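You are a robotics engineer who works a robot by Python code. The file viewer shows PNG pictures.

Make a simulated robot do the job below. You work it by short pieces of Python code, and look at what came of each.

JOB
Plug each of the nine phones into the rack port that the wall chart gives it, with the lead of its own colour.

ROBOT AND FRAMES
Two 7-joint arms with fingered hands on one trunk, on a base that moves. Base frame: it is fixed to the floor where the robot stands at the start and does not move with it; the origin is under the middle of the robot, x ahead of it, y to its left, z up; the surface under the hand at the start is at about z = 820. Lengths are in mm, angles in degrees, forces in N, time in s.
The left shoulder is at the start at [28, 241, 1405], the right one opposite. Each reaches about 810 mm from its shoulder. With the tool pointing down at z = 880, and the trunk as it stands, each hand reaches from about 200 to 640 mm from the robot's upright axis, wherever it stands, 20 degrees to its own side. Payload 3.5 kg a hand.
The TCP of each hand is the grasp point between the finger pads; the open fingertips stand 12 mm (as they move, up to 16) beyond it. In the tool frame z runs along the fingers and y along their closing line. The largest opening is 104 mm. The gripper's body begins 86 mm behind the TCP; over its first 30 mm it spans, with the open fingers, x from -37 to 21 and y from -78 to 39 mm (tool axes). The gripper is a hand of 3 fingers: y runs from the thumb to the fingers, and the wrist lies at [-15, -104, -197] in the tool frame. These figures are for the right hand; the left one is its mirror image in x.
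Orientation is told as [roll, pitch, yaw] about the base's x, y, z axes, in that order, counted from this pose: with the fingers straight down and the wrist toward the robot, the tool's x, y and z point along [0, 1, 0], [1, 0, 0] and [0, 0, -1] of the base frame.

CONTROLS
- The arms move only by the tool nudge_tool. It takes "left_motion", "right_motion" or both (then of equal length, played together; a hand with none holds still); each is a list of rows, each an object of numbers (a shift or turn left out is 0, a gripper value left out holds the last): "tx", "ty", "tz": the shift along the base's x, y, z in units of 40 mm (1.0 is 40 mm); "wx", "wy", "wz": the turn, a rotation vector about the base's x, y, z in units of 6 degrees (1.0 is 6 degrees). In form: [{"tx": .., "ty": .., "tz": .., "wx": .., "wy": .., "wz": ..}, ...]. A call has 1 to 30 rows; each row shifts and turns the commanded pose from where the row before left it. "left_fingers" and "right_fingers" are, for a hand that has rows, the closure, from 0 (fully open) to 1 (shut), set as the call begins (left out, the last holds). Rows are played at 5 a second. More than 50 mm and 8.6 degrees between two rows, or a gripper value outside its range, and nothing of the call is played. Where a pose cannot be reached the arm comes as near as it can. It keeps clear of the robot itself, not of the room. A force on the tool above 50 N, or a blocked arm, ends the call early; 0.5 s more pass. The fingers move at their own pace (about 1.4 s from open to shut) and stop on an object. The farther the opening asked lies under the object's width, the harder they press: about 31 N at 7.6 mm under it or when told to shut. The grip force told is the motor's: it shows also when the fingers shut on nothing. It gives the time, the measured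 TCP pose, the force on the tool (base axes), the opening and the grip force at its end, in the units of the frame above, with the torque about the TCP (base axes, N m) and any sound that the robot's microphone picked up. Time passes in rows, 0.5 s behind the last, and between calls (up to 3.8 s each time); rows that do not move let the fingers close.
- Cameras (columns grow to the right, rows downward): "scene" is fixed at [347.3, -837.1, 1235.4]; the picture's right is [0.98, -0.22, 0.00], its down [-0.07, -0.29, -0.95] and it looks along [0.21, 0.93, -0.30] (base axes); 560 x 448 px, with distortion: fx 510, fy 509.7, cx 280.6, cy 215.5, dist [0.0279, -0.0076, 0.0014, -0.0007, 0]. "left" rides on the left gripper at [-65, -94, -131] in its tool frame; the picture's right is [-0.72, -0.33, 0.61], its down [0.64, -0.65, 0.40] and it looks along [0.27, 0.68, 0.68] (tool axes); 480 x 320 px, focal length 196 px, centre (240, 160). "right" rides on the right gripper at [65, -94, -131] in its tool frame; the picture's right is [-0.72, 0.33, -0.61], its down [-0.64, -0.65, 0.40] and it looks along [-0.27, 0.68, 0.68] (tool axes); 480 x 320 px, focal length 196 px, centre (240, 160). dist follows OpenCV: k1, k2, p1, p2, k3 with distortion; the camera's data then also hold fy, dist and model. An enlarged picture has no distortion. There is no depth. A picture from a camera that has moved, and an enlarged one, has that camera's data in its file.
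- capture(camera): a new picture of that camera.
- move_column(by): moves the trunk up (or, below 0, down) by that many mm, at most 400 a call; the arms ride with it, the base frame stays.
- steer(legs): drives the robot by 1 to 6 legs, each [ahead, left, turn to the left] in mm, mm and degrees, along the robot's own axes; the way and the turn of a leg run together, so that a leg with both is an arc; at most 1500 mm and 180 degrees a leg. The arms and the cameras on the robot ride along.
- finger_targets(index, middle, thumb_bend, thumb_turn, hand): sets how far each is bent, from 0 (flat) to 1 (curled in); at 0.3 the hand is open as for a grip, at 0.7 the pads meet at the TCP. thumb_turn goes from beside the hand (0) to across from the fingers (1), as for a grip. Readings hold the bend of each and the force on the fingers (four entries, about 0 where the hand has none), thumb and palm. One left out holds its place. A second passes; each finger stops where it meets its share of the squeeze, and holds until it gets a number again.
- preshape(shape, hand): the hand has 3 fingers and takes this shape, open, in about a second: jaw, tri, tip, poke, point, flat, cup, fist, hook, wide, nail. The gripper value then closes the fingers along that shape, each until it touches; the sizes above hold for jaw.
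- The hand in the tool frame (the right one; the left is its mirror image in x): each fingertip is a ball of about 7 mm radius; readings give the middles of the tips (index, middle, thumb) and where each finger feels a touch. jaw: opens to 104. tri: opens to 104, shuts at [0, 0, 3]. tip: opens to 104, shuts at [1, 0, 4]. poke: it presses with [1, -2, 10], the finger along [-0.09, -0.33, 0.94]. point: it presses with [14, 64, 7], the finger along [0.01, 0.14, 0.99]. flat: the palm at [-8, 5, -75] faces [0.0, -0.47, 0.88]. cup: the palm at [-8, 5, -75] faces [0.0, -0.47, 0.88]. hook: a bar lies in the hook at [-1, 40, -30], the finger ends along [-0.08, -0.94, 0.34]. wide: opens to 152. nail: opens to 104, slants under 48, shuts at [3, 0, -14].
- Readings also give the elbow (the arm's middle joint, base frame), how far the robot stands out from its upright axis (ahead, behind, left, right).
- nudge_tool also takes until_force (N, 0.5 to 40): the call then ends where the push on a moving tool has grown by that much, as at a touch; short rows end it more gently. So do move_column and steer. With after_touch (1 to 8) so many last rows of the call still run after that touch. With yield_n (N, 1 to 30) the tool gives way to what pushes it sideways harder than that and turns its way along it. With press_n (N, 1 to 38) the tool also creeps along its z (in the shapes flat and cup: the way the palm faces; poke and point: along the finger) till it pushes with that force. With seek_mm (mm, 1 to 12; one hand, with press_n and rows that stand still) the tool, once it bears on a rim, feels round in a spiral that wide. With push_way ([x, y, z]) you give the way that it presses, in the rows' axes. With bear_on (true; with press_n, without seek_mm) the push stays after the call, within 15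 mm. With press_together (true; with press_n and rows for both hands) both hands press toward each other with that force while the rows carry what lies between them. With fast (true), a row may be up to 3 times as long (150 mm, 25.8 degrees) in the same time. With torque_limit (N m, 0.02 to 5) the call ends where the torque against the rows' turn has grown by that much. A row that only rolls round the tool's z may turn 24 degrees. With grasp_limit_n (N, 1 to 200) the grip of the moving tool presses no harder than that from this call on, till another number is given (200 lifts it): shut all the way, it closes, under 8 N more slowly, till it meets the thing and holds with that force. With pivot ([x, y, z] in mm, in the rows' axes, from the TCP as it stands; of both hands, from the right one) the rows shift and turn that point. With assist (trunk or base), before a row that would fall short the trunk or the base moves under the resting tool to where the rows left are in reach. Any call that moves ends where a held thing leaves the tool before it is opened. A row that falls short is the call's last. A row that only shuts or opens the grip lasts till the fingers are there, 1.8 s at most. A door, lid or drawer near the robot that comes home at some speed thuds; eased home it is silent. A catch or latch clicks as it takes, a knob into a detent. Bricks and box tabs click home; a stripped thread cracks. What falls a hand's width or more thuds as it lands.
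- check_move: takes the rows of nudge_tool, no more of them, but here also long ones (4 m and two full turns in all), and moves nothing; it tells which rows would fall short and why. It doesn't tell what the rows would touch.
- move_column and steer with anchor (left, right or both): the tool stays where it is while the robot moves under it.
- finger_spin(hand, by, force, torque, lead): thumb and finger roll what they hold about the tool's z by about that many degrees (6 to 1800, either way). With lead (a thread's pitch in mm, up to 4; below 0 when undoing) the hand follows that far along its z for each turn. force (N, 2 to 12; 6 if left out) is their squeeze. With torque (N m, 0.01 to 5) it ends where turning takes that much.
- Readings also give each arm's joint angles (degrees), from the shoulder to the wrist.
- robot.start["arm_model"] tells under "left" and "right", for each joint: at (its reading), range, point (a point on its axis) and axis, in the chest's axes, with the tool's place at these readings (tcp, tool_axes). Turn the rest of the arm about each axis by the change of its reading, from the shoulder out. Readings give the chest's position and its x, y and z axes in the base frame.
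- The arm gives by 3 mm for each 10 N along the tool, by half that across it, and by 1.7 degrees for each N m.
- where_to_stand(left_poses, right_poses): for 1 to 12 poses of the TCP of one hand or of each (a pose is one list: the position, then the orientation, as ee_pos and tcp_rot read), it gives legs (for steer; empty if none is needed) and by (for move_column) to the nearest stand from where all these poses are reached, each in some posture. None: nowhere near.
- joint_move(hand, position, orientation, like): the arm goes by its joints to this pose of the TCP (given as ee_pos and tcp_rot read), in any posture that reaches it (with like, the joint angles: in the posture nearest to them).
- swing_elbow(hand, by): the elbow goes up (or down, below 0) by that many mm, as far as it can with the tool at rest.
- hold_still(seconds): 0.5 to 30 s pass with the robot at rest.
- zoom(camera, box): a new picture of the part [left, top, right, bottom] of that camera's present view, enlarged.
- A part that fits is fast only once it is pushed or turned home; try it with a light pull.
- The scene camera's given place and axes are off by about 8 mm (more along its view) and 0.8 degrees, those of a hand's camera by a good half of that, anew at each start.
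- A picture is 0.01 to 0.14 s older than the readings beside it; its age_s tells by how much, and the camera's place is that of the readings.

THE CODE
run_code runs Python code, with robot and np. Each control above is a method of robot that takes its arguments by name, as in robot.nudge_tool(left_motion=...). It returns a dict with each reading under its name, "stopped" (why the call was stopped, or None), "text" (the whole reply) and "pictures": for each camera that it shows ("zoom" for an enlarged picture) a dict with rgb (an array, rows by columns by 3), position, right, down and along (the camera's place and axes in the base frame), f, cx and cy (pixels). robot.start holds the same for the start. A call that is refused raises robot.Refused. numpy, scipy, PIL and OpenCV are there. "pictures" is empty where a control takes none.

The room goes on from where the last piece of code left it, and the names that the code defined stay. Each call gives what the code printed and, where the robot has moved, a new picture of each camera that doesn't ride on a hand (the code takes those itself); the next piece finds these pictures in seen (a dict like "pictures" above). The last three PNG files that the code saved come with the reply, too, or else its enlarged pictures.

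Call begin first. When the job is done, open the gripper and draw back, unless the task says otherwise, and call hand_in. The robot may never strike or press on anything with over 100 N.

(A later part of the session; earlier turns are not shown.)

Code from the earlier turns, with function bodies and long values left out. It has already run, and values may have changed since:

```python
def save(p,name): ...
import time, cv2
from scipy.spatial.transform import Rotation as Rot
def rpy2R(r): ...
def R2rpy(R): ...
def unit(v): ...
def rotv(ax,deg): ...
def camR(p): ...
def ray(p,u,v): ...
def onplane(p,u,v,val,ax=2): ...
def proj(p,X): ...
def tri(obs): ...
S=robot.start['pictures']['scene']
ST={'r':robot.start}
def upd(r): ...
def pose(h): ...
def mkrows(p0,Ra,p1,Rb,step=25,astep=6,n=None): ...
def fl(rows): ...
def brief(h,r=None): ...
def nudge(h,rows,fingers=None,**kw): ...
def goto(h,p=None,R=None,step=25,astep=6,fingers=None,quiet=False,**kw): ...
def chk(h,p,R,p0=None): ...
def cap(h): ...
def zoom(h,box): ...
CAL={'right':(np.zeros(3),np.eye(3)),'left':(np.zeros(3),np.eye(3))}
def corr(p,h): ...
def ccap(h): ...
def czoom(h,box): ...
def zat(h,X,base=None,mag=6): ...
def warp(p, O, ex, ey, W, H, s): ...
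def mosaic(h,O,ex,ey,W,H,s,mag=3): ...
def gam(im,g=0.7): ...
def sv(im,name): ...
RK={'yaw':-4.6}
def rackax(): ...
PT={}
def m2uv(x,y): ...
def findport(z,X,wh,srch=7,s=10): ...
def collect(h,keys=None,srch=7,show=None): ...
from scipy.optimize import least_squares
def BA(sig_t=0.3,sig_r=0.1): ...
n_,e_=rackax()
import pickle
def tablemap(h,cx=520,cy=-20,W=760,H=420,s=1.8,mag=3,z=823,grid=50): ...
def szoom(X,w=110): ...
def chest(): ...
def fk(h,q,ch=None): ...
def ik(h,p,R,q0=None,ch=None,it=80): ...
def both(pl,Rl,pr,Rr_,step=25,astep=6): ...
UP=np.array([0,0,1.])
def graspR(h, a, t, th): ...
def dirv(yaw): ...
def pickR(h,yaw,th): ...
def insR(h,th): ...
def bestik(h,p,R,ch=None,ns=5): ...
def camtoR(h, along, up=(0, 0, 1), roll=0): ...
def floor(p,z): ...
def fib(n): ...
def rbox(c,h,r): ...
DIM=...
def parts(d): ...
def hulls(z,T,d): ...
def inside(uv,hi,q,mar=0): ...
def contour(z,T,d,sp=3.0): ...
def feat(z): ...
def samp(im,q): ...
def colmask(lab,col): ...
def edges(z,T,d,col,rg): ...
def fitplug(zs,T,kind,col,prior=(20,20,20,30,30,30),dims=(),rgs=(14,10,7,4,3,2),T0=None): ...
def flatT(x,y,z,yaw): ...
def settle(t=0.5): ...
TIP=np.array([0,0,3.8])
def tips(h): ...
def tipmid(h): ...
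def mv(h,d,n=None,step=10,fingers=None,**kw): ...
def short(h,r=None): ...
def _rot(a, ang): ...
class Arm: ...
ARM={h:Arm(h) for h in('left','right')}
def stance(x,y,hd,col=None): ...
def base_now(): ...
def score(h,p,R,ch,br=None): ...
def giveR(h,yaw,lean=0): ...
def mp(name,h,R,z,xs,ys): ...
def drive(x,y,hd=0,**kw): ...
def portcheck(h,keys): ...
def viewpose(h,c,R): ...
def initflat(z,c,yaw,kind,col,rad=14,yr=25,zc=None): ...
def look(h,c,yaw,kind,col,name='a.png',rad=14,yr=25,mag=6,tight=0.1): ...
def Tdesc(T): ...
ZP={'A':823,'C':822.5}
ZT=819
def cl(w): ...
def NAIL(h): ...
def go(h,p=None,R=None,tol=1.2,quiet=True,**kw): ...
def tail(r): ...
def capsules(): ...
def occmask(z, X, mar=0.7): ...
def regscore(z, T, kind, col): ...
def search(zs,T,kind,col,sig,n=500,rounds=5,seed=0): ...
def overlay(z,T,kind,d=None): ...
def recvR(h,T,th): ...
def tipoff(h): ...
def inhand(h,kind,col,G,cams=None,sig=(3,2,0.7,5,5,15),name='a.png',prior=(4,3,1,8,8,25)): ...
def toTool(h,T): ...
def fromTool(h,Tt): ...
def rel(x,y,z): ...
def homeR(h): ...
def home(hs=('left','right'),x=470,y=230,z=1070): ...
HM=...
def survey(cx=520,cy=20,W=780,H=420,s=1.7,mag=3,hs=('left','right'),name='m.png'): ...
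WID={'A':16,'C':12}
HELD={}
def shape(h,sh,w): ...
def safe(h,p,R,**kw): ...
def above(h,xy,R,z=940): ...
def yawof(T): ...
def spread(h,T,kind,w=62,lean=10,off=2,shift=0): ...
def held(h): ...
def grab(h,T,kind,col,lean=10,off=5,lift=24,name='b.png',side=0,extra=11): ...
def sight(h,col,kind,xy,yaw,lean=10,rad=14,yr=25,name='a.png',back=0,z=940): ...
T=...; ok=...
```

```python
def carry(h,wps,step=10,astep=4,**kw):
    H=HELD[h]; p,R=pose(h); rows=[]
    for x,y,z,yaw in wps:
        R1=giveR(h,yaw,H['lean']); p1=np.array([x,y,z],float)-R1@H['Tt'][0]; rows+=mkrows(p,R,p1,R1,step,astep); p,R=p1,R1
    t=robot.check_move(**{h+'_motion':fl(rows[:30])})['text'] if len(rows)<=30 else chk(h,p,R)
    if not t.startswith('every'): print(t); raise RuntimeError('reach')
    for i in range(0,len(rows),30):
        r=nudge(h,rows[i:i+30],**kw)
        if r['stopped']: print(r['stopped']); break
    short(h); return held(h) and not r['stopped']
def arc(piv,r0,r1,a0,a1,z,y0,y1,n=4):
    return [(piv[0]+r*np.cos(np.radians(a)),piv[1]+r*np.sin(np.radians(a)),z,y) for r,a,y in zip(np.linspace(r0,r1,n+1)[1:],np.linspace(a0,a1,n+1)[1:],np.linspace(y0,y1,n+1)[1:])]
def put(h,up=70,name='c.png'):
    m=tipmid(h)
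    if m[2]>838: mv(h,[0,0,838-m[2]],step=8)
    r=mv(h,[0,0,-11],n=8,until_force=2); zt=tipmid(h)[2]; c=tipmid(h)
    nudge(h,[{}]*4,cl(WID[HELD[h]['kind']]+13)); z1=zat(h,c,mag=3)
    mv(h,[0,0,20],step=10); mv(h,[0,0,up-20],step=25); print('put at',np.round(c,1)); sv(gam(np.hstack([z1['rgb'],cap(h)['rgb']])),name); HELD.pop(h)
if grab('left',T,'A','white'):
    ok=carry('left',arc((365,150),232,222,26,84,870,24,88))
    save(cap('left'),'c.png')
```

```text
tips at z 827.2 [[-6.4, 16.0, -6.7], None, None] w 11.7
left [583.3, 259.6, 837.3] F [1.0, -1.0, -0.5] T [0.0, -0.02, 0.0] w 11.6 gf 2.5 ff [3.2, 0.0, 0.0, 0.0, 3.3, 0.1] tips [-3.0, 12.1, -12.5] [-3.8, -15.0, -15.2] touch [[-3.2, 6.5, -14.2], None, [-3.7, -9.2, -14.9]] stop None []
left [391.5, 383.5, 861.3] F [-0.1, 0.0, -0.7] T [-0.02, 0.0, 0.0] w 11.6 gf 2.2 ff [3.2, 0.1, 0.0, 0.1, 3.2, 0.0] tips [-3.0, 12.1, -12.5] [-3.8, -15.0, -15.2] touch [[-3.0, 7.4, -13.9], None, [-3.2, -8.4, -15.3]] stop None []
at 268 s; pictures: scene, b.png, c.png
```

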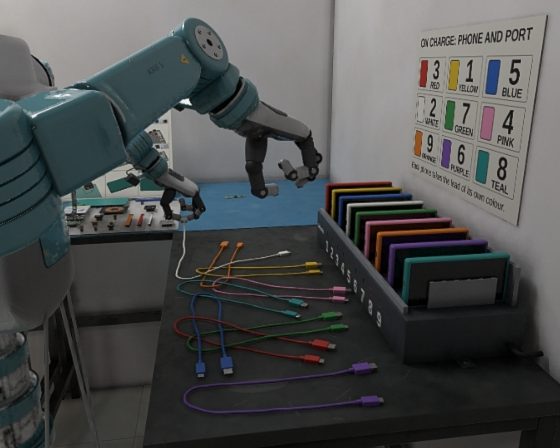

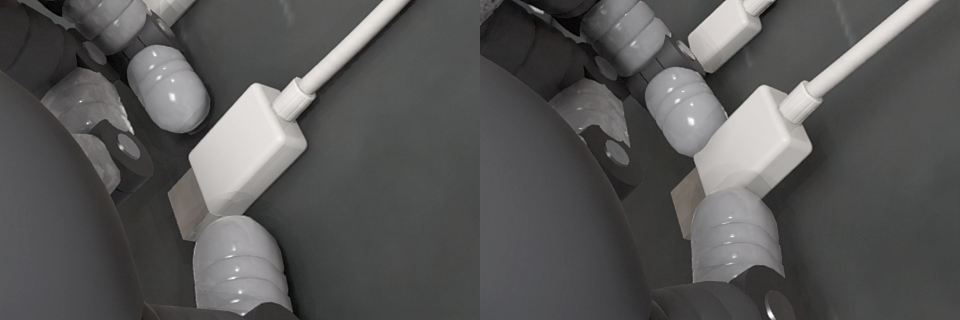

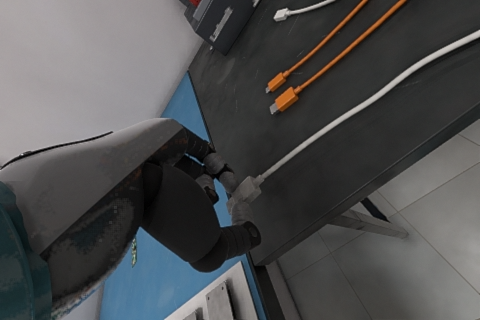

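```python
carry('left',[(386,380,845,88)]); put('left')
T,ok=sight('left','white','C',(607,212),15,rad=20,yr=30)
survey(cx=500,cy=230,W=460,H=380,s=1.8,hs=('left',),name='b.png')
```

```text
left [388.2, 388.1, 834.0] F [0.6, 0.0, -0.4] T [0.03, -0.02, -0.01] w 11.6 gf 3.1 ff [3.3, 0.0, 0.1, 0.1, 3.2, 0.0] tips [-3.0, 12.1, -12.5] [-3.8, -15.0, -15.2] touch [[-3.8, 7.7, -13.9], None, [-3.7, -8.7, -14.9]] stop None []
put at [387.3 384.7 828.9]
  OFF by [  1.3   1.3 -45.1] 0.0 : [[0.9916, -0.0015, -0.1295], [0.0015, 1.0, 0.0001], [0.1295, -0.0002, 0.9916]]
Traceback (most recent call last):
  File "code46", line 3, in <module>
    T,ok=sight('left','white','C',(607,212),15,rad=20,yr=30)
         ~~~~~^^^^^^^^^^^^^^^^^^^^^^^^^^^^^^^^^^^^^^^^^^^^^^
  File "code44", line 4, in sight
    if np.linalg.norm(pose(h)[0]-vp)>90: above(h,c-dirv(yaw)*back,R,z)
                                         ~~~~~^^^^^^^^^^^^^^^^^^^^^^^^
  File "code43", line 12, in above
    if p[2]<z-30 and np.linalg.norm(p[:2]-q[:2])>40: go(h,[p[0],p[1],z],None,tol=None)
                                                     ~~^^^^^^^^^^^^^^^^^^^^^^^^^^^^^^^
  File "code33", line 15, in go
    if np.linalg.norm(p0-p)>6 or ea>2: print('  OFF by',p0-p,ea,tail(r)); raise RuntimeError('off')
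                                                                          ^^^^^^^^^^^^^^^^^^^^^^^^^
RuntimeError: off
at 276 s; pictures: scene, c.png
```

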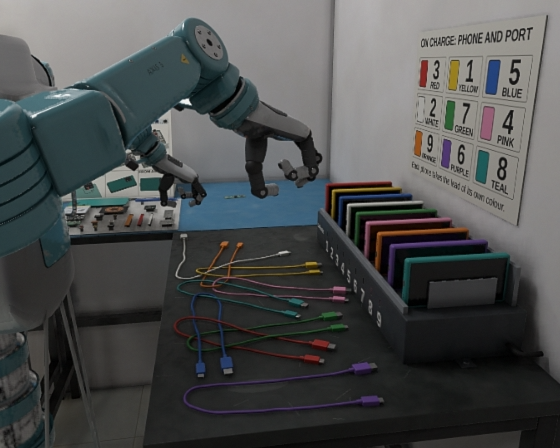

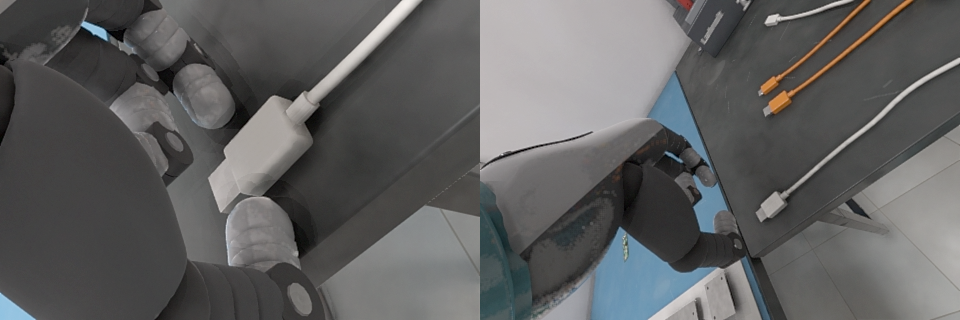

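```python
brief('left')
goto('left',[470,340,920],giveR('left',60,10))
T,ok=sight('left','white','C',(607,212),15,rad=20,yr=30)
survey(cx=500,cy=230,W=460,H=380,s=1.8,hs=('left',),name='b.png')
```

```text
left pos [390.1, 391.0, 894.9] rot [10.0, 0.3, -1.8] F [0.3, -0.9, -0.7] w 27.9 gf 0.1 J [-7.5, 71.0, -7.1, 143.9, 26.7, -75.7, 50.6] stop None
left pos [470.4, 338.8, 920.1] rot [10.1, -0.1, -30.2] F [0.1, 0.3, -0.4] w 27.9 gf 0.2 J [24.3, 61.3, -23.3, 129.6, 47.0, -70.6, 14.1] stop None
white C {'c': [604.7, 211.0, 822.5], 'yaw': 13.4, 'pitch_up': -1.2, 'roll': 0.7} 181 173 0.49
at 281 s; pictures: scene, a.png, b.png
```

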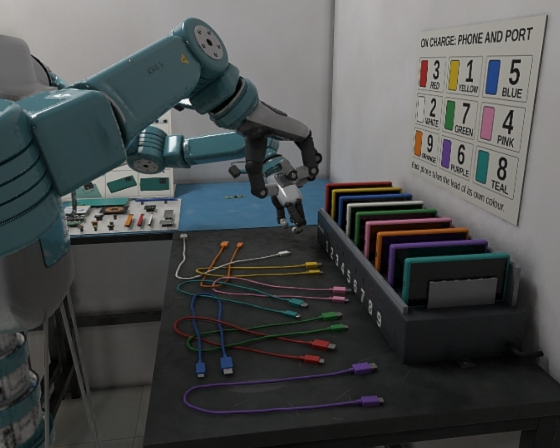

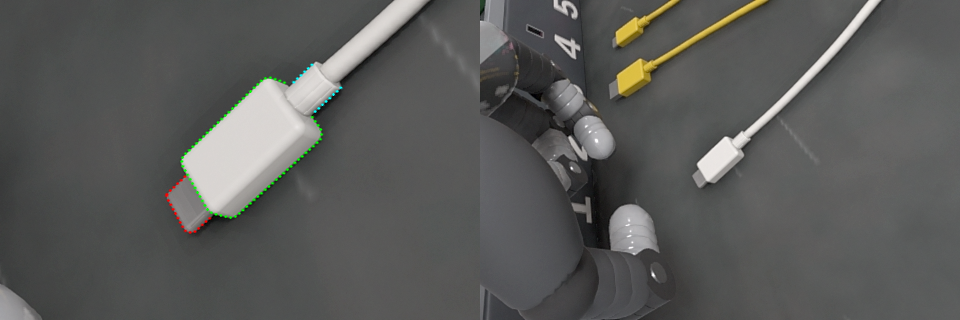

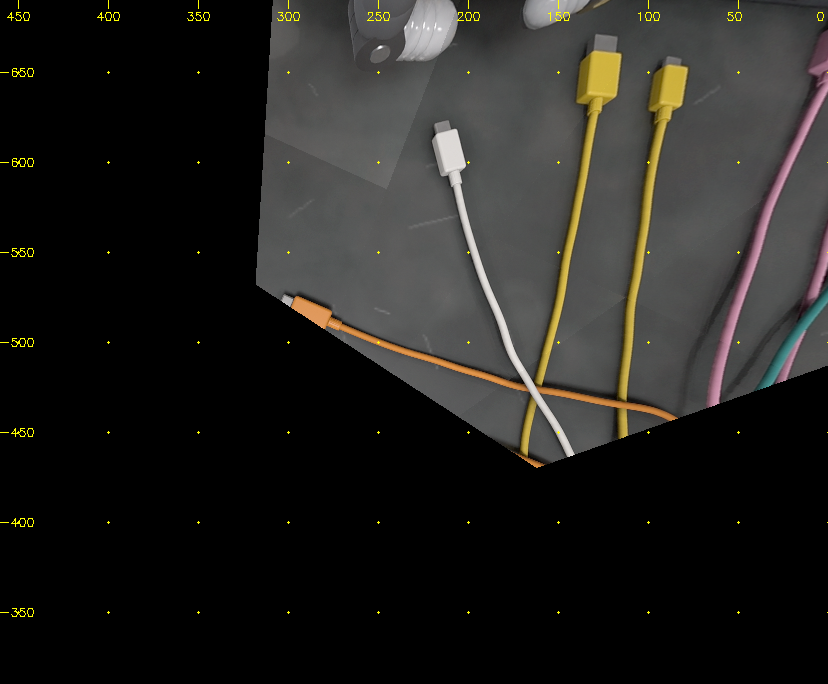

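```python
if grab('left',T,'C','white'):
    ok=carry('left',arc((405,128),212,210,22,90,866,14,88))
    survey(cx=470,cy=230,W=460,H=280,s=2,hs=('left',),name='c.png')
```

```text
tips at z 828.6 [[-5.6, 13.8, -6.7], None, [-7.7, -14.6, -7.2]] w 7.7
left [614.7, 212.2, 834.7] F [0.1, -0.6, 0.9] T [0.0, 0.0, -0.02] w 6.3 gf 5.0 ff [4.2, 0.0, 0.0, 0.0, 3.9, 0.1] tips [-2.9, 8.3, -12.6] [-2.1, -12.5, -15.1] touch [[-2.8, 5.0, -13.0], None, [-3.2, -6.6, -11.6]] stop None []
left [407.4, 348.7, 858.5] F [-0.1, 0.3, 0.7] T [-0.01, -0.01, -0.02] w 7.2 gf 4.7 ff [4.7, 0.0, 0.1, 0.0, 4.5, 0.0] tips [-3.3, 9.2, -14.4] [-2.1, -12.5, -15.1] touch [[-3.8, 3.5, -11.6], None, [-2.8, -7.8, -11.9]] stop None []
at 295 s; pictures: scene, b.png, c.png
```

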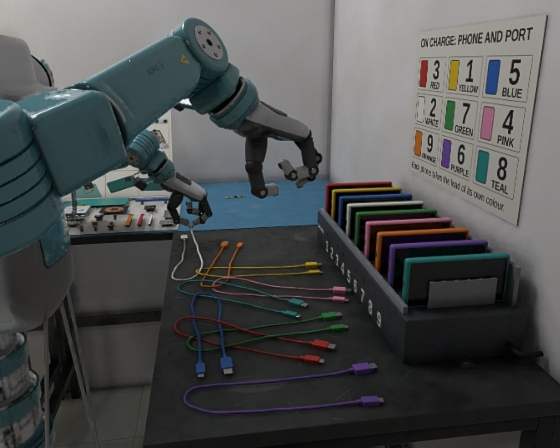

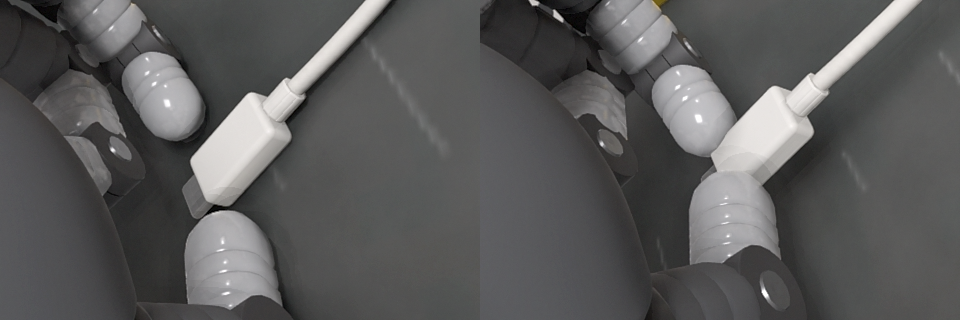

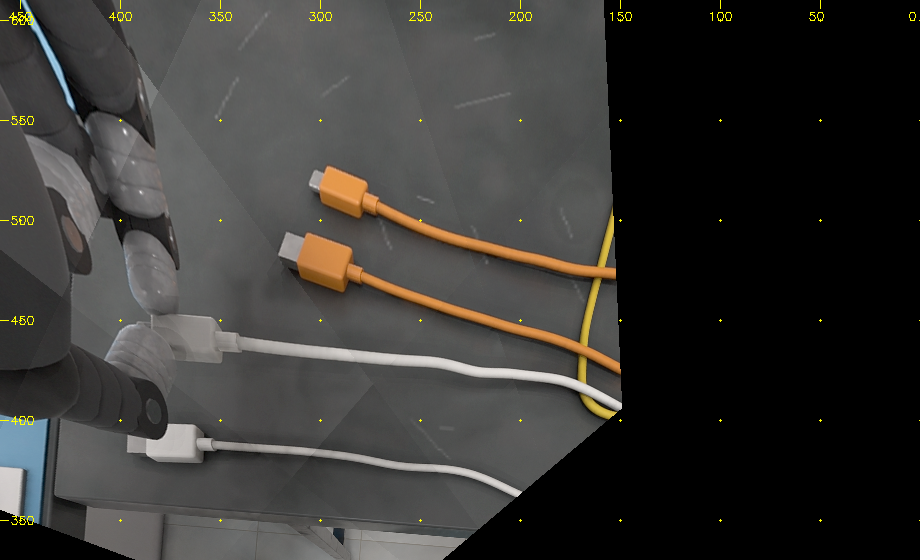

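```python
carry('left',[(415,338,848,86)]); put('left',up=55)
goto('left',[500,320,960],giveR('left',70,10),quiet=True)
def okbase(x,y,hd):
    return x<=112+0.082*y and y<=125 and np.hypot(x-380,y+320)>290 and np.hypot(x-290,y+520)>275 and y>-520 and (x<=30 or y>-400)
def score(h,p,R,ch):
    s=ARM[h].solve(p,R,ch,ns=19)
    if s is None: return -99
    Q,M,E,sl=s; M=M.copy(); M[:,E[:,2]<950]=-99
    Ec=(E-ch[0])@ch[1]; sg=1 if h=='left' else -1; M[:,(Ec[:,1]*sg<215)&(Ec[:,0]<260)]=-99
    M=np.minimum(M,sl*1.2); return M.max()
def plan(poses,hds=(-24,-12,0,12,24),xs=(0,50,100),ys=None,show=3):
    b=base_now(); out=[]; ym=np.mean([p[1] for h,p,R in poses])
    for y in (ys if ys is not None else np.arange(-500,126,25)):
        if abs(y-ym)>450: continue
        for x in xs:
            x=min(x,112+0.082*y)
            for hd in hds:
                if not okbase(x,y,hd): continue
                ch=stance(x,y,hd); sc=[]
                for h,p,R in poses:
                    sc.append(score(h,p,R,ch))
                    if sc[-1]<0: break
                out.append((round(min(min(sc),40)-abs(hd)*0.15-0.01*np.hypot(x-b[0],y-b[1]),1),round(x),int(y),hd,np.round(sc).tolist()))
    out.sort(reverse=True)
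    for o in out[:show]: print(o)
    return out[0][1:4]
def other(h): return 'left' if h=='right' else 'right'
def jobposes(gv,xy,yaw,ho,port,th=45,lean=10):
    rc=other(gv); R=giveR(gv,yaw,lean); Rh=giveR(gv,ho[2],lean); T=flatT(ho[0],ho[1],905,ho[2]); Rr_=recvR(rc,T,th); Ri=pickR(rc,RK['yaw'],th)
    return [(gv,np.array([xy[0],xy[1],827])+dirv(yaw)*5-R@NAIL(gv),R),(gv,T[0]-Rh@NAIL(gv),Rh),(rc,T[0]-Rr_@[0,0,10],Rr_),(rc,T[0]-Rr_@[0,0,70],Rr_),(rc,PT[port]-n_*20,Ri),(rc,PT[port]-n_*70+[0,0,20],Ri)]
t0=time.time(); st=plan(jobposes('right',(642,129),-4,(605,160,-4),'A1')); print(time.time()-t0)
```

```text
left [417.3, 346.5, 839.7] F [-0.1, -0.7, -0.6] T [-0.02, 0.02, 0.0] w 7.2 gf 4.9 ff [4.7, 0.1, 0.1, 0.0, 4.4, 0.1] tips [-3.3, 9.2, -14.4] [-2.1, -12.5, -15.1] touch [[-2.8, 3.8, -10.7], None, [-3.4, -7.6, -11.9]] stop None []
put at [415.5 344.1 829.4]
(np.float64(25.8), 100, -125, 24, [32.0, 32.0, 62.0, 60.0, 31.0, 33.0])
(np.float64(23.4), 100, -100, 24, [37.0, 37.0, 60.0, 56.0, 29.0, 30.0])
(np.float64(20.7), 100, -75, 24, [43.0, 42.0, 58.0, 52.0, 26.0, 28.0])
0.434326171875
at 305 s; pictures: scene, c.png
```

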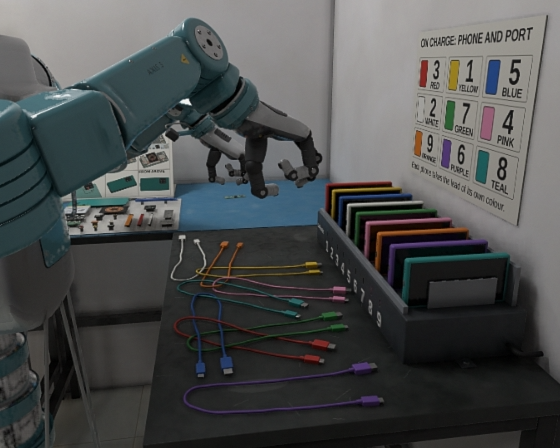

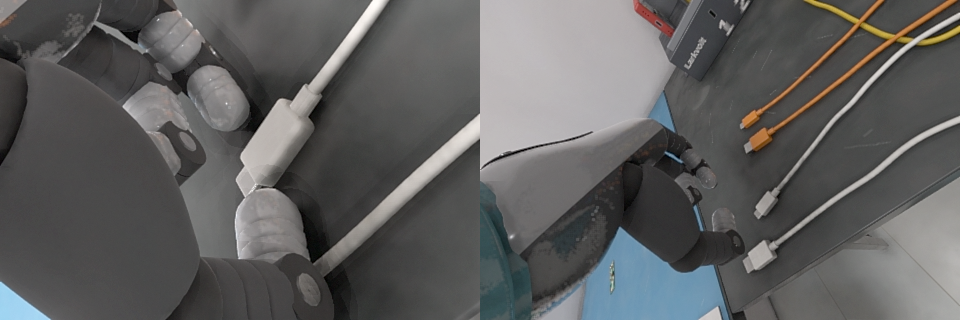

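```python
home(); drive(30,-110,24)
z=zoom('scene',[0,150,200,400]); sv(gam(z['rgb'],0.6),'a.png')
for uv in [(75,230),(75,270),(60,320)]: print(onplane(S,*uv,-110,ax=1))
print({k:v for k,v in z.items() if k!='rgb'},z['rgb'].shape)
zs_=z
```

```text
base [  30.277 -103.035   23.336] [25.1, -103.7, 23.4] [528.0, 240.0, 513.0, 577.0]
[ 216.576 -110.    1002.445]
[ 209.953 -110.     942.332]
[ 181.14  -110.     865.956]
{'position': array([ 347.3, -837.1, 1235.4]), 'right': array([ 0.975, -0.221,  0.   ]), 'down': array([-0.066, -0.29 , -0.955]), 'along': array([ 0.211,  0.931, -0.297]), 'f': 912.2, 'cx': 521.9, 'cy': 117.1, 'age_s': 0.111} (445, 560, 3)
at 309 s; pictures: scene, a.png
```

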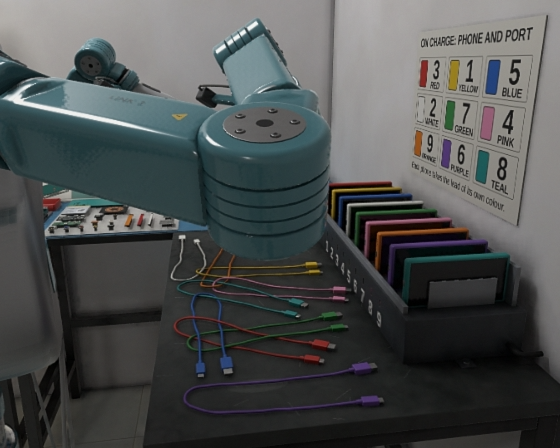

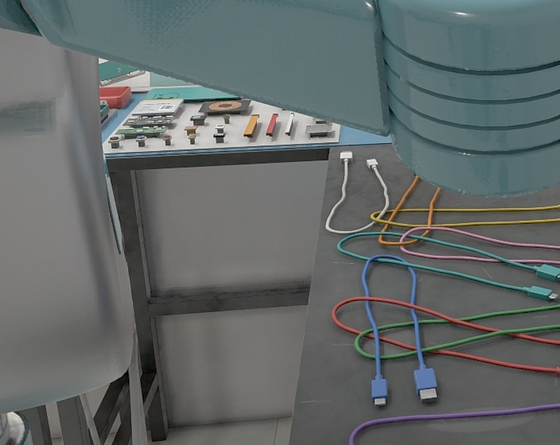

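```python
drive(98,-105,24)
T,ok=sight('right','yellow','A',(642,129),-4,back=22,z=990)
if ok:
    spread('right',T,'A',w=72); T,ok=sight('right','yellow','A',T[0],yawof(T),back=22)
brief('right'); brief('left'); print(ST['r']['right_elbow'],ST['r']['left_elbow'])
```

```text
base [  96.571 -107.021   23.315] [94.0, -107.3, 23.3] [527.0, 240.0, 514.0, 576.0]
yellow A {'c': [642.6, 129.5, 823.0], 'yaw': -6.2, 'pitch_up': -0.4, 'roll': -0.0} 222 220 0.13
spread at z 829.5
yellow A {'c': [642.1, 130.5, 823.0], 'yaw': -6.3, 'pitch_up': -0.1, 'roll': 0.2} 220 219 0.15
right pos [639.0, 120.8, 870.9] rot [-9.8, 0.0, 83.9] F [0.0, 0.2, 0.1] w 63.9 gf 0.0 J [71.1, 15.6, -72.9, 72.8, 59.0, -53.1, -9.4] stop None
left pos [436.0, 294.4, 1068.9] rot [0.1, -10.0, 8.4] F [-0.2, 0.7, -0.4] w 24.9 gf 0.0 J [47.0, 42.4, -15.1, 132.6, 48.8, -99.9, 30.2] stop None
[515.9, -244.7, 1077.8] [131.8, 388.7, 1043.2]
at 327 s; pictures: scene, a.png
```

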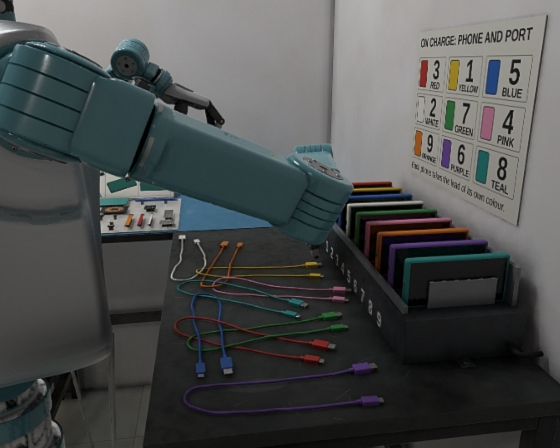

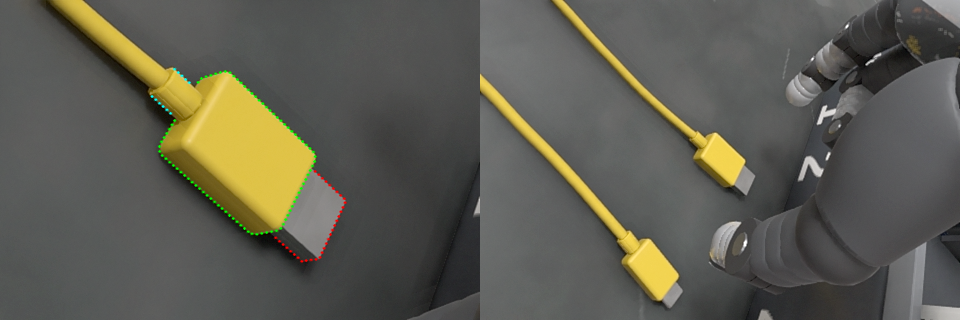

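```python
def handover(gv,th=45,goff=None,name='c.png',firm=20):
    rc=other(gv); H=HELD[gv]; kind,col=H['kind'],H['col']; goff=goff or (6.5 if kind=='A' else 5.5)
    G=fromTool(gv,H['Tt']); G=(G[0],G[1]@rotv([0,1,0],-5))
    T,i,zs=inhand(gv,kind,col,G,sig=(3,1,2,10,12,6),prior=(4,1.5,3,15,20,10),name=None); im0=overlay(zs[0],T,kind)
    rel_=T[1].T@(tipmid(gv)-T[0]); print('in giver',Tdesc(T),i['n'],i['inl'],i['med'],'pinch at',np.round(rel_,1))
    if i['inl']<60 or rel_[0]<2: sv(im0,name); raise RuntimeError('doubtful fit')
    Rr_=recvR(rc,T,th); g=T[0]-T[1][:,0]*goff
    shape(rc,'tip',24); pre=g-Rr_@np.array([0,0,70])
    if np.linalg.norm(pose(rc)[0]-pre)>100: safe(rc,pre+[-15,25 if rc=='left' else -25,55],Rr_,tol=None,step=30,astep=7)
    safe(rc,pre,Rr_,tol=None)
    safe(rc,g-Rr_@(tipoff(rc)+[0,0,22]),Rr_)
    r=go(rc,g-Rr_@tipoff(rc),Rr_,step=4,until_force=3,tol=1.0); e=T[1].T@(tipmid(rc)-g); print('approach error',np.round(e,1),r['stopped'])
    im1=gam(zat(gv,g,mag=4)['rgb'])
    if r['stopped'] or not held(gv): short(rc); short(gv); sv(np.hstack([im0,im1,gam(zat(rc,g,mag=4)['rgb'])]),name); raise RuntimeError('touched')
    nudge(rc,[{}]*6,1.0,grasp_limit_n=6)
    if not held(rc): short(rc); raise RuntimeError('no grip')
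    nudge(gv,[{}]*4,cl(WID[kind]+14)); nudge(rc,[{}]*4,1.0,grasp_limit_n=firm); short(rc)
    HELD.pop(gv); HELD[rc]=dict(kind=kind,col=col,Tt=toTool(rc,T),th=th)
    mv(gv,T[1][:,0]*14+[0,0,6],step=8); mv(gv,[0,-10 if gv=='right' else 10,65],step=17)
    T2,i,zs=inhand(rc,kind,col,T,name=None); HELD[rc]['Tt']=toTool(rc,T2); print('in receiver',Tdesc(T2),i['n'],i['inl'],i['med'],'pinch at',np.round(T2[1].T@(tipmid(rc)-T2[0]),1))
    sv(np.hstack([im0,im1,overlay(zs[0],T2,kind)]),name)
if grab('right',T,'A','yellow',off=5.5):
    if carry('right',[(625,140,870,-5),(605,165,908,-4)]): handover('right')
```

```text
tips at z 827.8 [[6.1, 15.8, -7.0], None, None] w 11.9
right [650.8, 129.0, 835.7] F [0.9, -0.3, 0.0] T [0.01, 0.03, 0.02] w 12.0 gf 2.6 ff [3.9, 0.0, 0.1, 0.1, 3.9, 0.1] tips [3.7, 11.6, -12.7] [2.6, -15.1, -15.0] touch [[2.0, 7.6, -12.5], None, [2.7, -9.3, -14.4]] stop None []
right [617.3, 163.3, 898.9] F [-0.4, 0.0, -0.7] T [-0.04, -0.04, -0.04] w 12.0 gf 2.5 ff [3.9, 0.0, 0.0, 0.0, 3.8, 0.0] tips [3.7, 11.6, -12.7] [2.6, -15.1, -15.0] touch [[3.1, 7.6, -14.0], None, [3.0, -9.5, -14.0]] stop None []
in giver {'c': [608.0, 164.9, 908.4], 'yaw': -2.8, 'pitch_up': 5.2, 'roll': -1.9} 172 160 0.22 pinch at [ 4.2 -2.9  3.2]
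approach error [-0.6  1.5  0.3] None
left [598.4, 168.4, 906.7] F [-0.5, 0.2, -0.3] T [0.0, 0.03, 0.02] w 2.4 gf 19.6 ff [19.6, 0.1, 0.0, 0.0, 19.6, 0.0] tips [-1.0, 7.2, 3.8] [0.8, -10.0, 1.8] touch [[-1.2, 2.9, 3.8], None, [-0.4, -4.7, 2.9]] stop None []
in receiver {'c': [606.4, 160.0, 909.2], 'yaw': -2.4, 'pitch_up': 12.8, 'roll': -0.9} 130 127 0.23 pinch at [-6.5  6.   0.9]
at 360 s; pictures: scene, b.png, c.png
```

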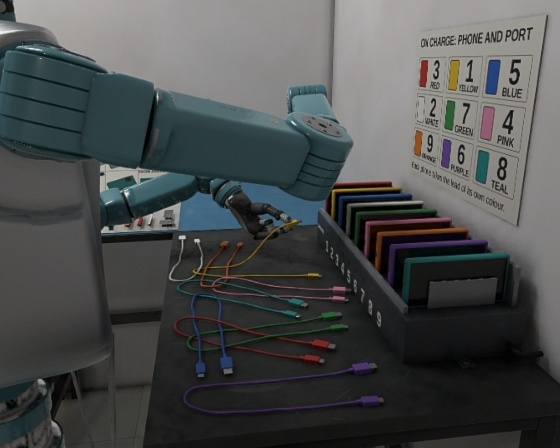

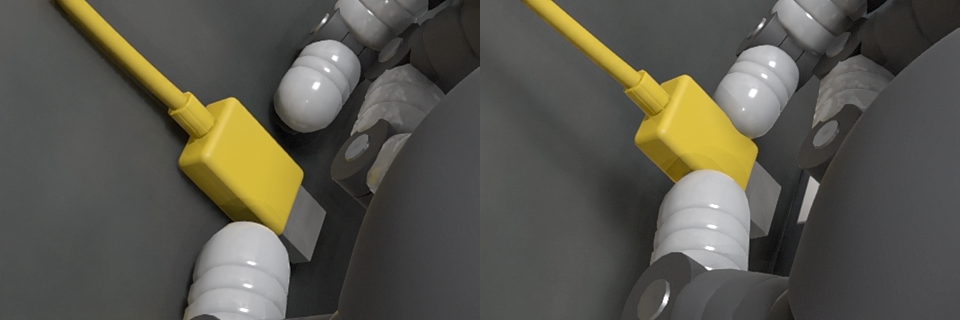

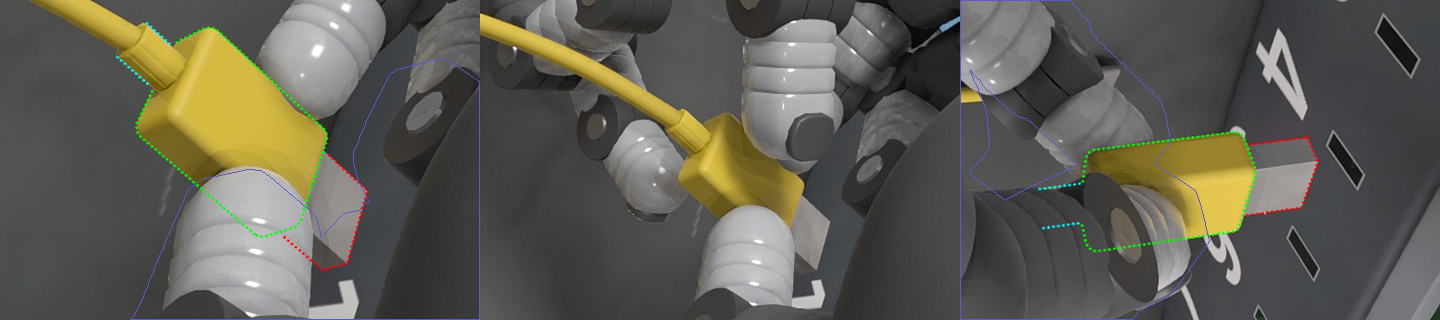

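```python
def park(h):
    b=base_now(); p=rel(490,-150 if h=='right' else 150,1230); R=rpy2R([0,-35,b[2]+(20 if h=='right' else -20)])
    q=pose(h)[0]
    if q[2]<1040: goto(h,[q[0]-20,q[1]+(-30 if h=='right' else 30),1050],None,step=30,quiet=True)
    r=goto(h,p,R,35,7.5,quiet=True)
    if np.linalg.norm(pose(h)[0]-p)>10: print('park short',pose(h)[0],p)
park('right')
CAL['scene']=(np.zeros(3),np.eye(3))
def zat(h,X,base=None,mag=6):
    W,Hh=(560,448) if h=='scene' else (480,320)
    base=base or (corr(S,'scene') if h=='scene' else ccap(h))
    u,v=proj(base,X); w,hh=W/mag,Hh/mag
    l=min(max(u-w/2,0),W-w); t=min(max(v-hh/2,0),Hh-hh)
    return czoom(h,[l,t,l+w,t+hh])
z1=zat('scene',PT['A3']+[0,0,20]); z2=zat('scene',PT['A8']+[0,0,30])
ims=[]
for z in(z1,z2):
    im=gam(z['rgb'],0.6).copy()
    for k in PT: u,v=proj(z,PT[k]); cv2.circle(im,(int(u),int(v)),2,(255,0,0),-1); cv2.putText(im,k,(int(u)+4,int(v)),0,0.35,(255,255,0))
    ims.append(im)
sv(np.hstack(ims),'a.png')
```

```text
at 364 s; pictures: scene, a.png
```

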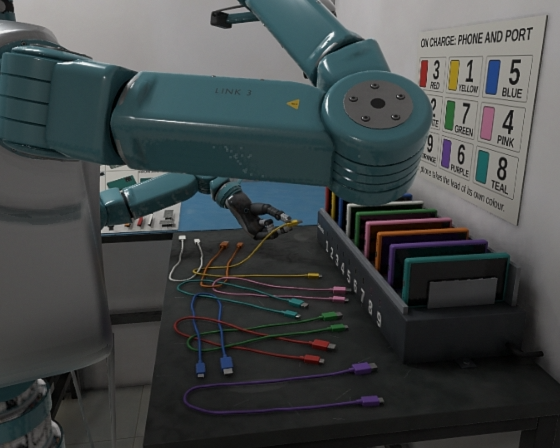

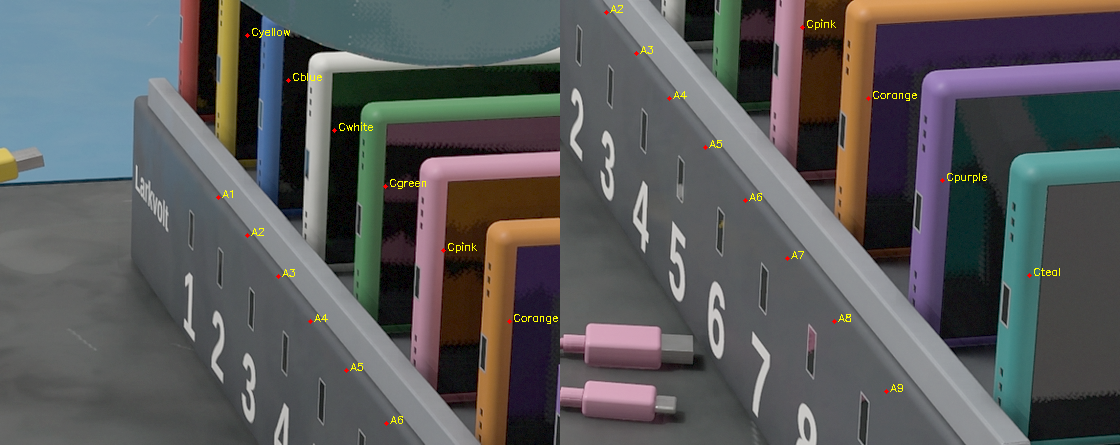

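```python
man=[(z1,'A1',191,230),(z1,'A2',220,268),(z1,'A3',251,309),(z1,'A4',285,354),(z1,'A5',321,401),(z1,'Cred',182,28),(z1,'Cyellow',219,70),(z1,'Cblue',261,115),(z1,'Cwhite',307,164),(z1,'Cgreen',359,219),(z1,'Cpink',417,282),(z1,'Corange',483,353),(z2,'A6',160,231),(z2,'A7',203,288),(z2,'A8',251,351),(z2,'A9',304,419),(z2,'Cpurple',358,211),(z2,'Cteal',445,304)]
def fitscene(obs):
    def res(x):
        CAL['scene']=(x[:3],Rot.from_rotvec(x[3:],degrees=True).as_matrix())
        return np.concatenate([np.concatenate([proj(corr(z['raw'],'scene'),PT[k])-[u,v] for z,k,u,v in obs])/0.5,x[:3]/10,x[3:]/1])
    s=least_squares(res,np.zeros(6),loss='soft_l1'); r=res(s.x); print(s.x,np.round(r[:-6]*0.5,1))
fitscene([(z,k,u+0.5,v+0.5) for z,k,u,v in man])
obs=[]
for k in PT:
    z=zat('scene',PT[k]); Y,sc,im,d=findport(z,PT[k],(5.2,12.8) if k[0]=='A' else (3.4,9.4),srch=3)
    if Y is not None and sc>0.03: obs.append((z,k,*proj(z,Y)))
print([o[1] for o in obs]); fitscene(obs)
pickle.dump((CAL,PT,RK),open('cal.pkl','wb'))
H=HELD['left']; T,i,zs=inhand('left','A','yellow',fromTool('left',H['Tt']),cams=['left','scene']); print(Tdesc(T),i,np.round(T[1].T@(tipmid('left')-T[0]),1)); short('left')
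```

```text
[-6.183 -1.555 -8.293  0.59   0.778  0.267] [ 0.3  0.   0.  -0.   0.4  0.1 -0.2 -0.6  0.3  0.4 -0.6  1.1 -0.1 -0.6 -0.2 -0.7  0.2  0.  -0.   0.7  0.4  0.2  0.2 -0.2 -0.1 -0.   0.3  0.1 -0.3
 -0.3 -0.8  0.6 -0.3 -0.2  0.2 -0.1]
['A1', 'A2', 'A3', 'A4', 'A5', 'A6', 'A7', 'A8', 'A9', 'Cred', 'Cyellow', 'Cblue', 'Cwhite', 'Cgreen', 'Cpink', 'Corange', 'Cpurple', 'Cteal']
[-5.072 -2.157 -6.378  0.559  0.741  0.353] [ 0.2  0.2  0.1 -0.1  0.2  0.1  0.1  0.1 -0.1 -0.1  0.1 -0.1 -0.2 -0.2 -0.2  0.2 -0.1 -0.2  0.1  0.1 -0.5 -0.4  0.5  0.6 -0.4 -0.2 -0.1 -0.2 -0.1
 -0.2  0.   0.   0.1  0.2  0.3  0.1]
Traceback (most recent call last):
  File "code54", line 15, in <module>
    H=HELD['left']; T,i,zs=inhand('left','A','yellow',fromTool('left',H['Tt']),cams=['left','scene']); print(Tdesc(T),i,np.round(T[1].T@(tipmid('left')-T[0]),1)); short('left')
                           ~~~~~~^^^^^^^^^^^^^^^^^^^^^^^^^^^^^^^^^^^^^^^^^^^^^^^^^^^^^^^^^^^^^^^^^^^^
  File "code39", line 8, in inhand
    if name: sv(np.hstack([overlay(z,T,kind) for z in zs]),name)
                ~~~~~~~~~^^^^^^^^^^^^^^^^^^^^^^^^^^^^^^^^^
ValueError: all the input array dimensions except for the concatenation axis must match exactly, but along dimension 0, the array at index 0 has size 320 and the array at index 1 has size 445
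at 364 s; pictures: 925_zoom.png, 927_zoom.png, 928_zoom.png
```

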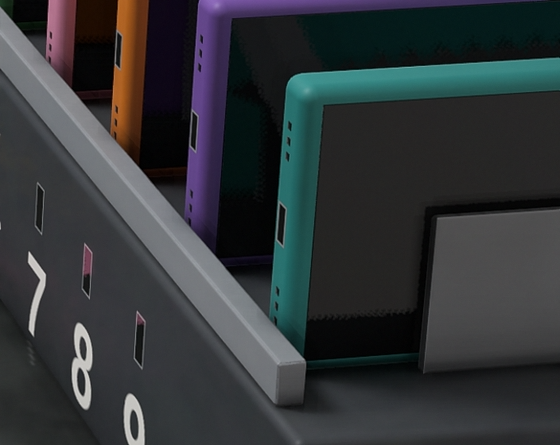

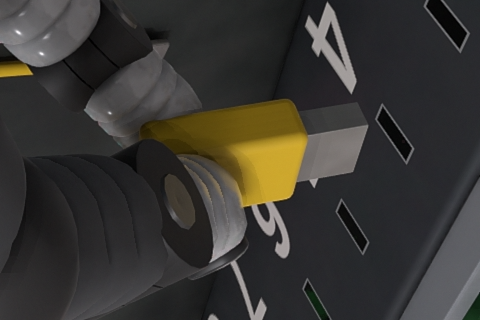

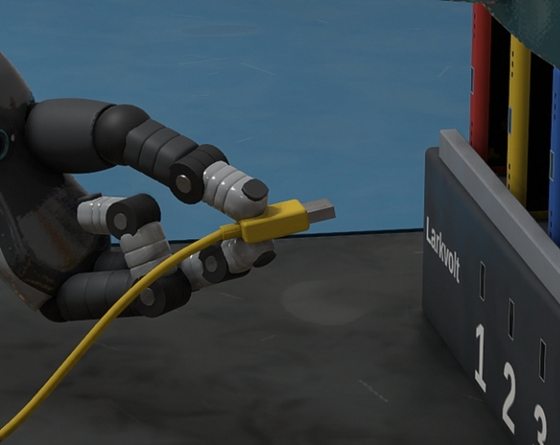

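```python
def cat(ims):
    hh=max(i.shape[0] for i in ims); return np.hstack([np.pad(i,((0,hh-i.shape[0]),(0,0),(0,0))) for i in ims])
def crop(im,z,X,w=300,h=220,f=1.45):
    u,v=proj(z,X); l=int(np.clip(u-w/2,0,im.shape[1]-w)); t=int(np.clip(v-h/2,0,im.shape[0]-h)); return cv2.resize(im[t:t+h,l:l+w],None,fx=f,fy=f,interpolation=cv2.INTER_CUBIC)
def inhand(h,kind,col,G,cams=None,sig=(3,2,0.7,5,5,15),name='a.png',prior=(4,3,1,8,8,25)):
    zs=[occmask(zat(k,G[0]+G[1][:,0]*4),G[0]) for k in (cams or [h])]
    T1=search(zs,G,kind,col,sig); T,d,i=fitplug(zs,T1,kind,col,prior=prior,rgs=(6,4,3,2),T0=G)
    if name: sv(cat([overlay(z,T,kind) for z in zs]),name)
    return T,i,zs
def plugframe(h):
    w=UP if h=='left' else -UP; return np.array([n_,w,np.cross(n_,w)]).T
def tiplen(kind): return DIM[kind]['Lb']/2-0.2+DIM[kind]['Ls']
def aimpose(h,port,gap,de=0,dz=0):
    H=HELD[h]; c=PT[port]-n_*(gap+tiplen(H['kind']))+e_*de+UP*dz; R=plugframe(h)@H['Tt'][1].T; return c-R@H['Tt'][0],R
DONE={}
def anchor(h,port):
    base=ccap(h); ds=[]
    for k in sorted(PT,key=lambda k:np.linalg.norm(PT[k]-PT[port]))[:7]:
        u,v=proj(base,PT[k])
        if k in DONE or not(10<u<470 and 10<v<310): continue
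        z=occmask(zat(h,PT[k],base),PT[k],3); uu,vv=proj(z,PT[k]).astype(int)
        if z['occ'][np.clip(vv,0,319),np.clip(uu,0,479)]: continue
        wh=(5.3,12.8) if k[0]=='A' else (3.5,9.4); Y,sc,im,d=findport(z,PT[k],wh,4)
        if Y is not None and sc>0.06 and abs(d[0]-wh[0])<0.6 and abs(d[1]-wh[1])<0.9:
            o=z['position']; r0=unit(PT[k]-o); dd=Y-PT[k]; ds.append((k,np.eye(3)-np.outer(r0,r0),dd,np.exp(-np.linalg.norm(PT[k]-PT[port])/40)))
            if len(ds)>=3: break
    if not ds: return np.zeros(3),[]
    A=sum(w*M for k,M,dd,w in ds); b=sum(w*M@dd for k,M,dd,w in ds); sh=np.linalg.solve(A+0.02*np.trace(A)/2*np.eye(3),b)
    return sh,[k for k,_,_,_ in ds]
def measure(h,port,cams=None,name='a.png',wide=False):
    H=HELD[h]; kind,col=H['kind'],H['col']; G=fromTool(h,H['Tt']); zs=[]; X=G[0]+G[1][:,0]*10; used=[]
    for k in cams or [h,'scene']:
        z=occmask(zat(k,X),G[0])
        if k!='scene':
            sh,ks=anchor(k,port); z['position']=z['position']-sh; used.append((np.round(sh,1).tolist(),ks))
            if k==h: G=(G[0]-sh,G[1]); shh=sh
        zs.append(z)
    T1=search(zs,G,kind,col,(2,2,0.7,4,4,10),n=300,rounds=4) if wide else G
    T,d,i=fitplug(zs,T1,kind,col,prior=(3,3,1.5,6,6,15),rgs=(6,4,3,2,1.5),T0=G)
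    H['Tt']=toTool(h,(T[0]+shh,T[1])); tip=T[0]+T[1][:,0]*tiplen(kind)-PT[port]; a=T[1][:,0]; w=T[1][:,1]*(1 if h=='left' else -1)
    out=dict(gap=-tip@n_,right=tip@e_,up=tip[2],yaw=np.degrees(np.arcsin(-a@e_)),pitch=np.degrees(np.arcsin(a[2])),roll=np.degrees(np.arcsin(w@e_)))
    print({k:round(float(v),1) for k,v in out.items()},i['n'],i['inl'],i['med'],'pinch',np.round(T[1].T@(tipmid(h)-shh-T[0]),1),used)
    if name: sv(cat([crop(overlay(z,T,kind),z,X+G[1][:,0]*3) if z['hand']=='scene' else overlay(z,T,kind) for z in zs]),name)
    out['T']=T; out['info']=i; return out
p,R=aimpose('left','A1',40,dz=25); safe('left',p,R,tol=None,step=10,astep=5); brief('left')
p,R=aimpose('left','A1',20); safe('left',p,R,step=8); short('left')
M=measure('left','A1',wide=True)
```

```text
left pos [631.0, 206.4, 901.1] rot [-44.8, 1.2, 93.1] F [-0.3, -0.6, -0.6] w 1.6 gf 19.9 J [50.7, 8.3, -58.7, 86.9, -13.4, -93.8, 136.3] stop None
left [651.7, 202.0, 875.4] F [-0.6, 0.2, 0.4] T [0.01, 0.0, 0.0] w 1.6 gf 19.5 ff [19.3, 0.1, 0.1, 0.0, 19.3, 0.1] tips [-1.0, 7.2, 3.8] [0.6, -9.7, 3.1] touch [[-1.1, 3.7, 3.8], None, [-1.0, -5.1, 3.4]] stop None []
{'gap': 17.9, 'right': -1.4, 'up': 3.3, 'yaw': 2.7, 'pitch': 0.6, 'roll': -1.2} 177 166 0.26 pinch [-4.6  4.2  0.6] [([-1.8, -1.1, -1.5], ['A1', 'Cyellow', 'Cblue'])]
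at 371 s; pictures: scene, a.png
```

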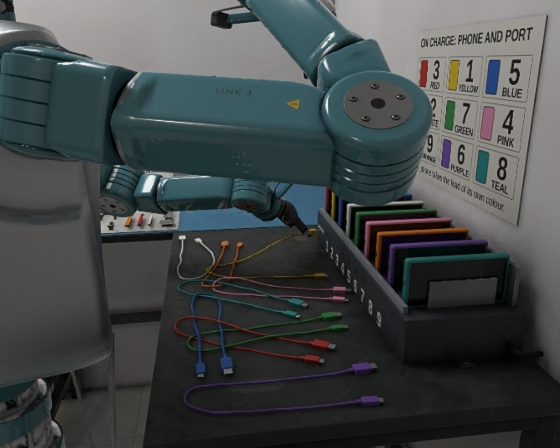

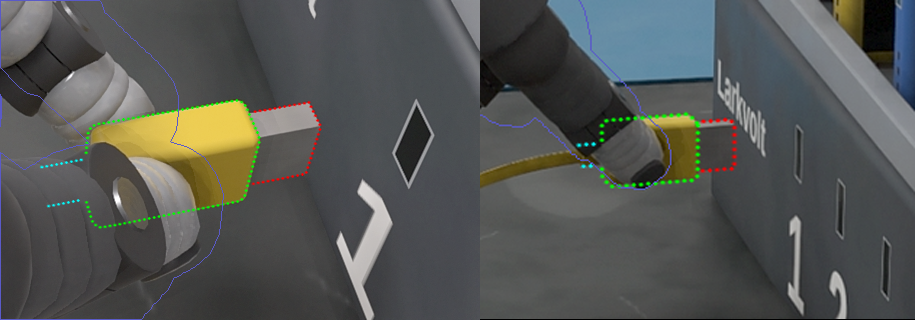

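```python
def correct(h,port,M,gap,rot=True,de=0,dz=0,**kw):
    T=M['T']; kind=HELD[h]['kind']; p,R=pose(h); Tc=fromTool(h,HELD[h]['Tt'])
    dR=plugframe(h)@T[1].T if rot else np.eye(3)
    tipm=T[0]+T[1][:,0]*tiplen(kind); tipc=Tc[0]+Tc[1][:,0]*tiplen(kind)
    d=PT[port]-n_*gap+e_*de+UP*dz-tipm; p1=tipc+d+dR@(p-tipc)
    return nudge(h,mkrows(p,R,p1,dR@R,4,2)+[{}],**kw)
def align(h,port,gap=3,M=None,cams=None,tol=0.45,maxit=5):
    M=M or measure(h,port,cams)
    for it in range(maxit):
        ang=max(abs(M['yaw']),abs(M['pitch']),abs(M['roll'])/2)
        if abs(M['gap']-gap)<1.3 and abs(M['right'])<tol and abs(M['up'])<tol*1.3 and ang<2: return M,True
        if max(abs(M['right']),abs(M['up']))>8 or M['info']['inl']<60: return M,False
        correct(h,port,M,gap,rot=ang>1.2); M=measure(h,port,cams)
    return M,False
M,ok=align('left','A1',M=M); print(ok)
```

```text
{'gap': 6.4, 'right': -2.1, 'up': -0.9, 'yaw': -0.5, 'pitch': -0.7, 'roll': -0.1} 87 79 0.31 pinch [-5.6  4.5  0. ] [([-0.7, -1.9, -0.5], ['A1', 'A2', 'Cyellow'])]
{'gap': -0.3, 'right': 0.5, 'up': 0.3, 'yaw': -0.9, 'pitch': 0.8, 'roll': 0.5} 179 162 0.23 pinch [-4.4  5.4 -0.1] [([-2.0, -1.9, -1.7], ['Cyellow', 'Cblue', 'Cred'])]
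{'gap': 3.3, 'right': 1.0, 'up': 0.5, 'yaw': -1.0, 'pitch': 0.1, 'roll': -0.1} 182 179 0.27 pinch [-6.9  3.8 -0.1] [([-1.3, -1.6, -0.6], ['A1', 'A2', 'Cyellow'])]
{'gap': 2.5, 'right': -0.2, 'up': -0.2, 'yaw': -0.7, 'pitch': 0.0, 'roll': -0.1} 190 179 0.37 pinch [-7.   3.8 -0.8] [([-0.8, -2.4, -1.4], ['A1', 'A2', 'Cyellow'])]
True
at 374 s; pictures: scene, a.png
```

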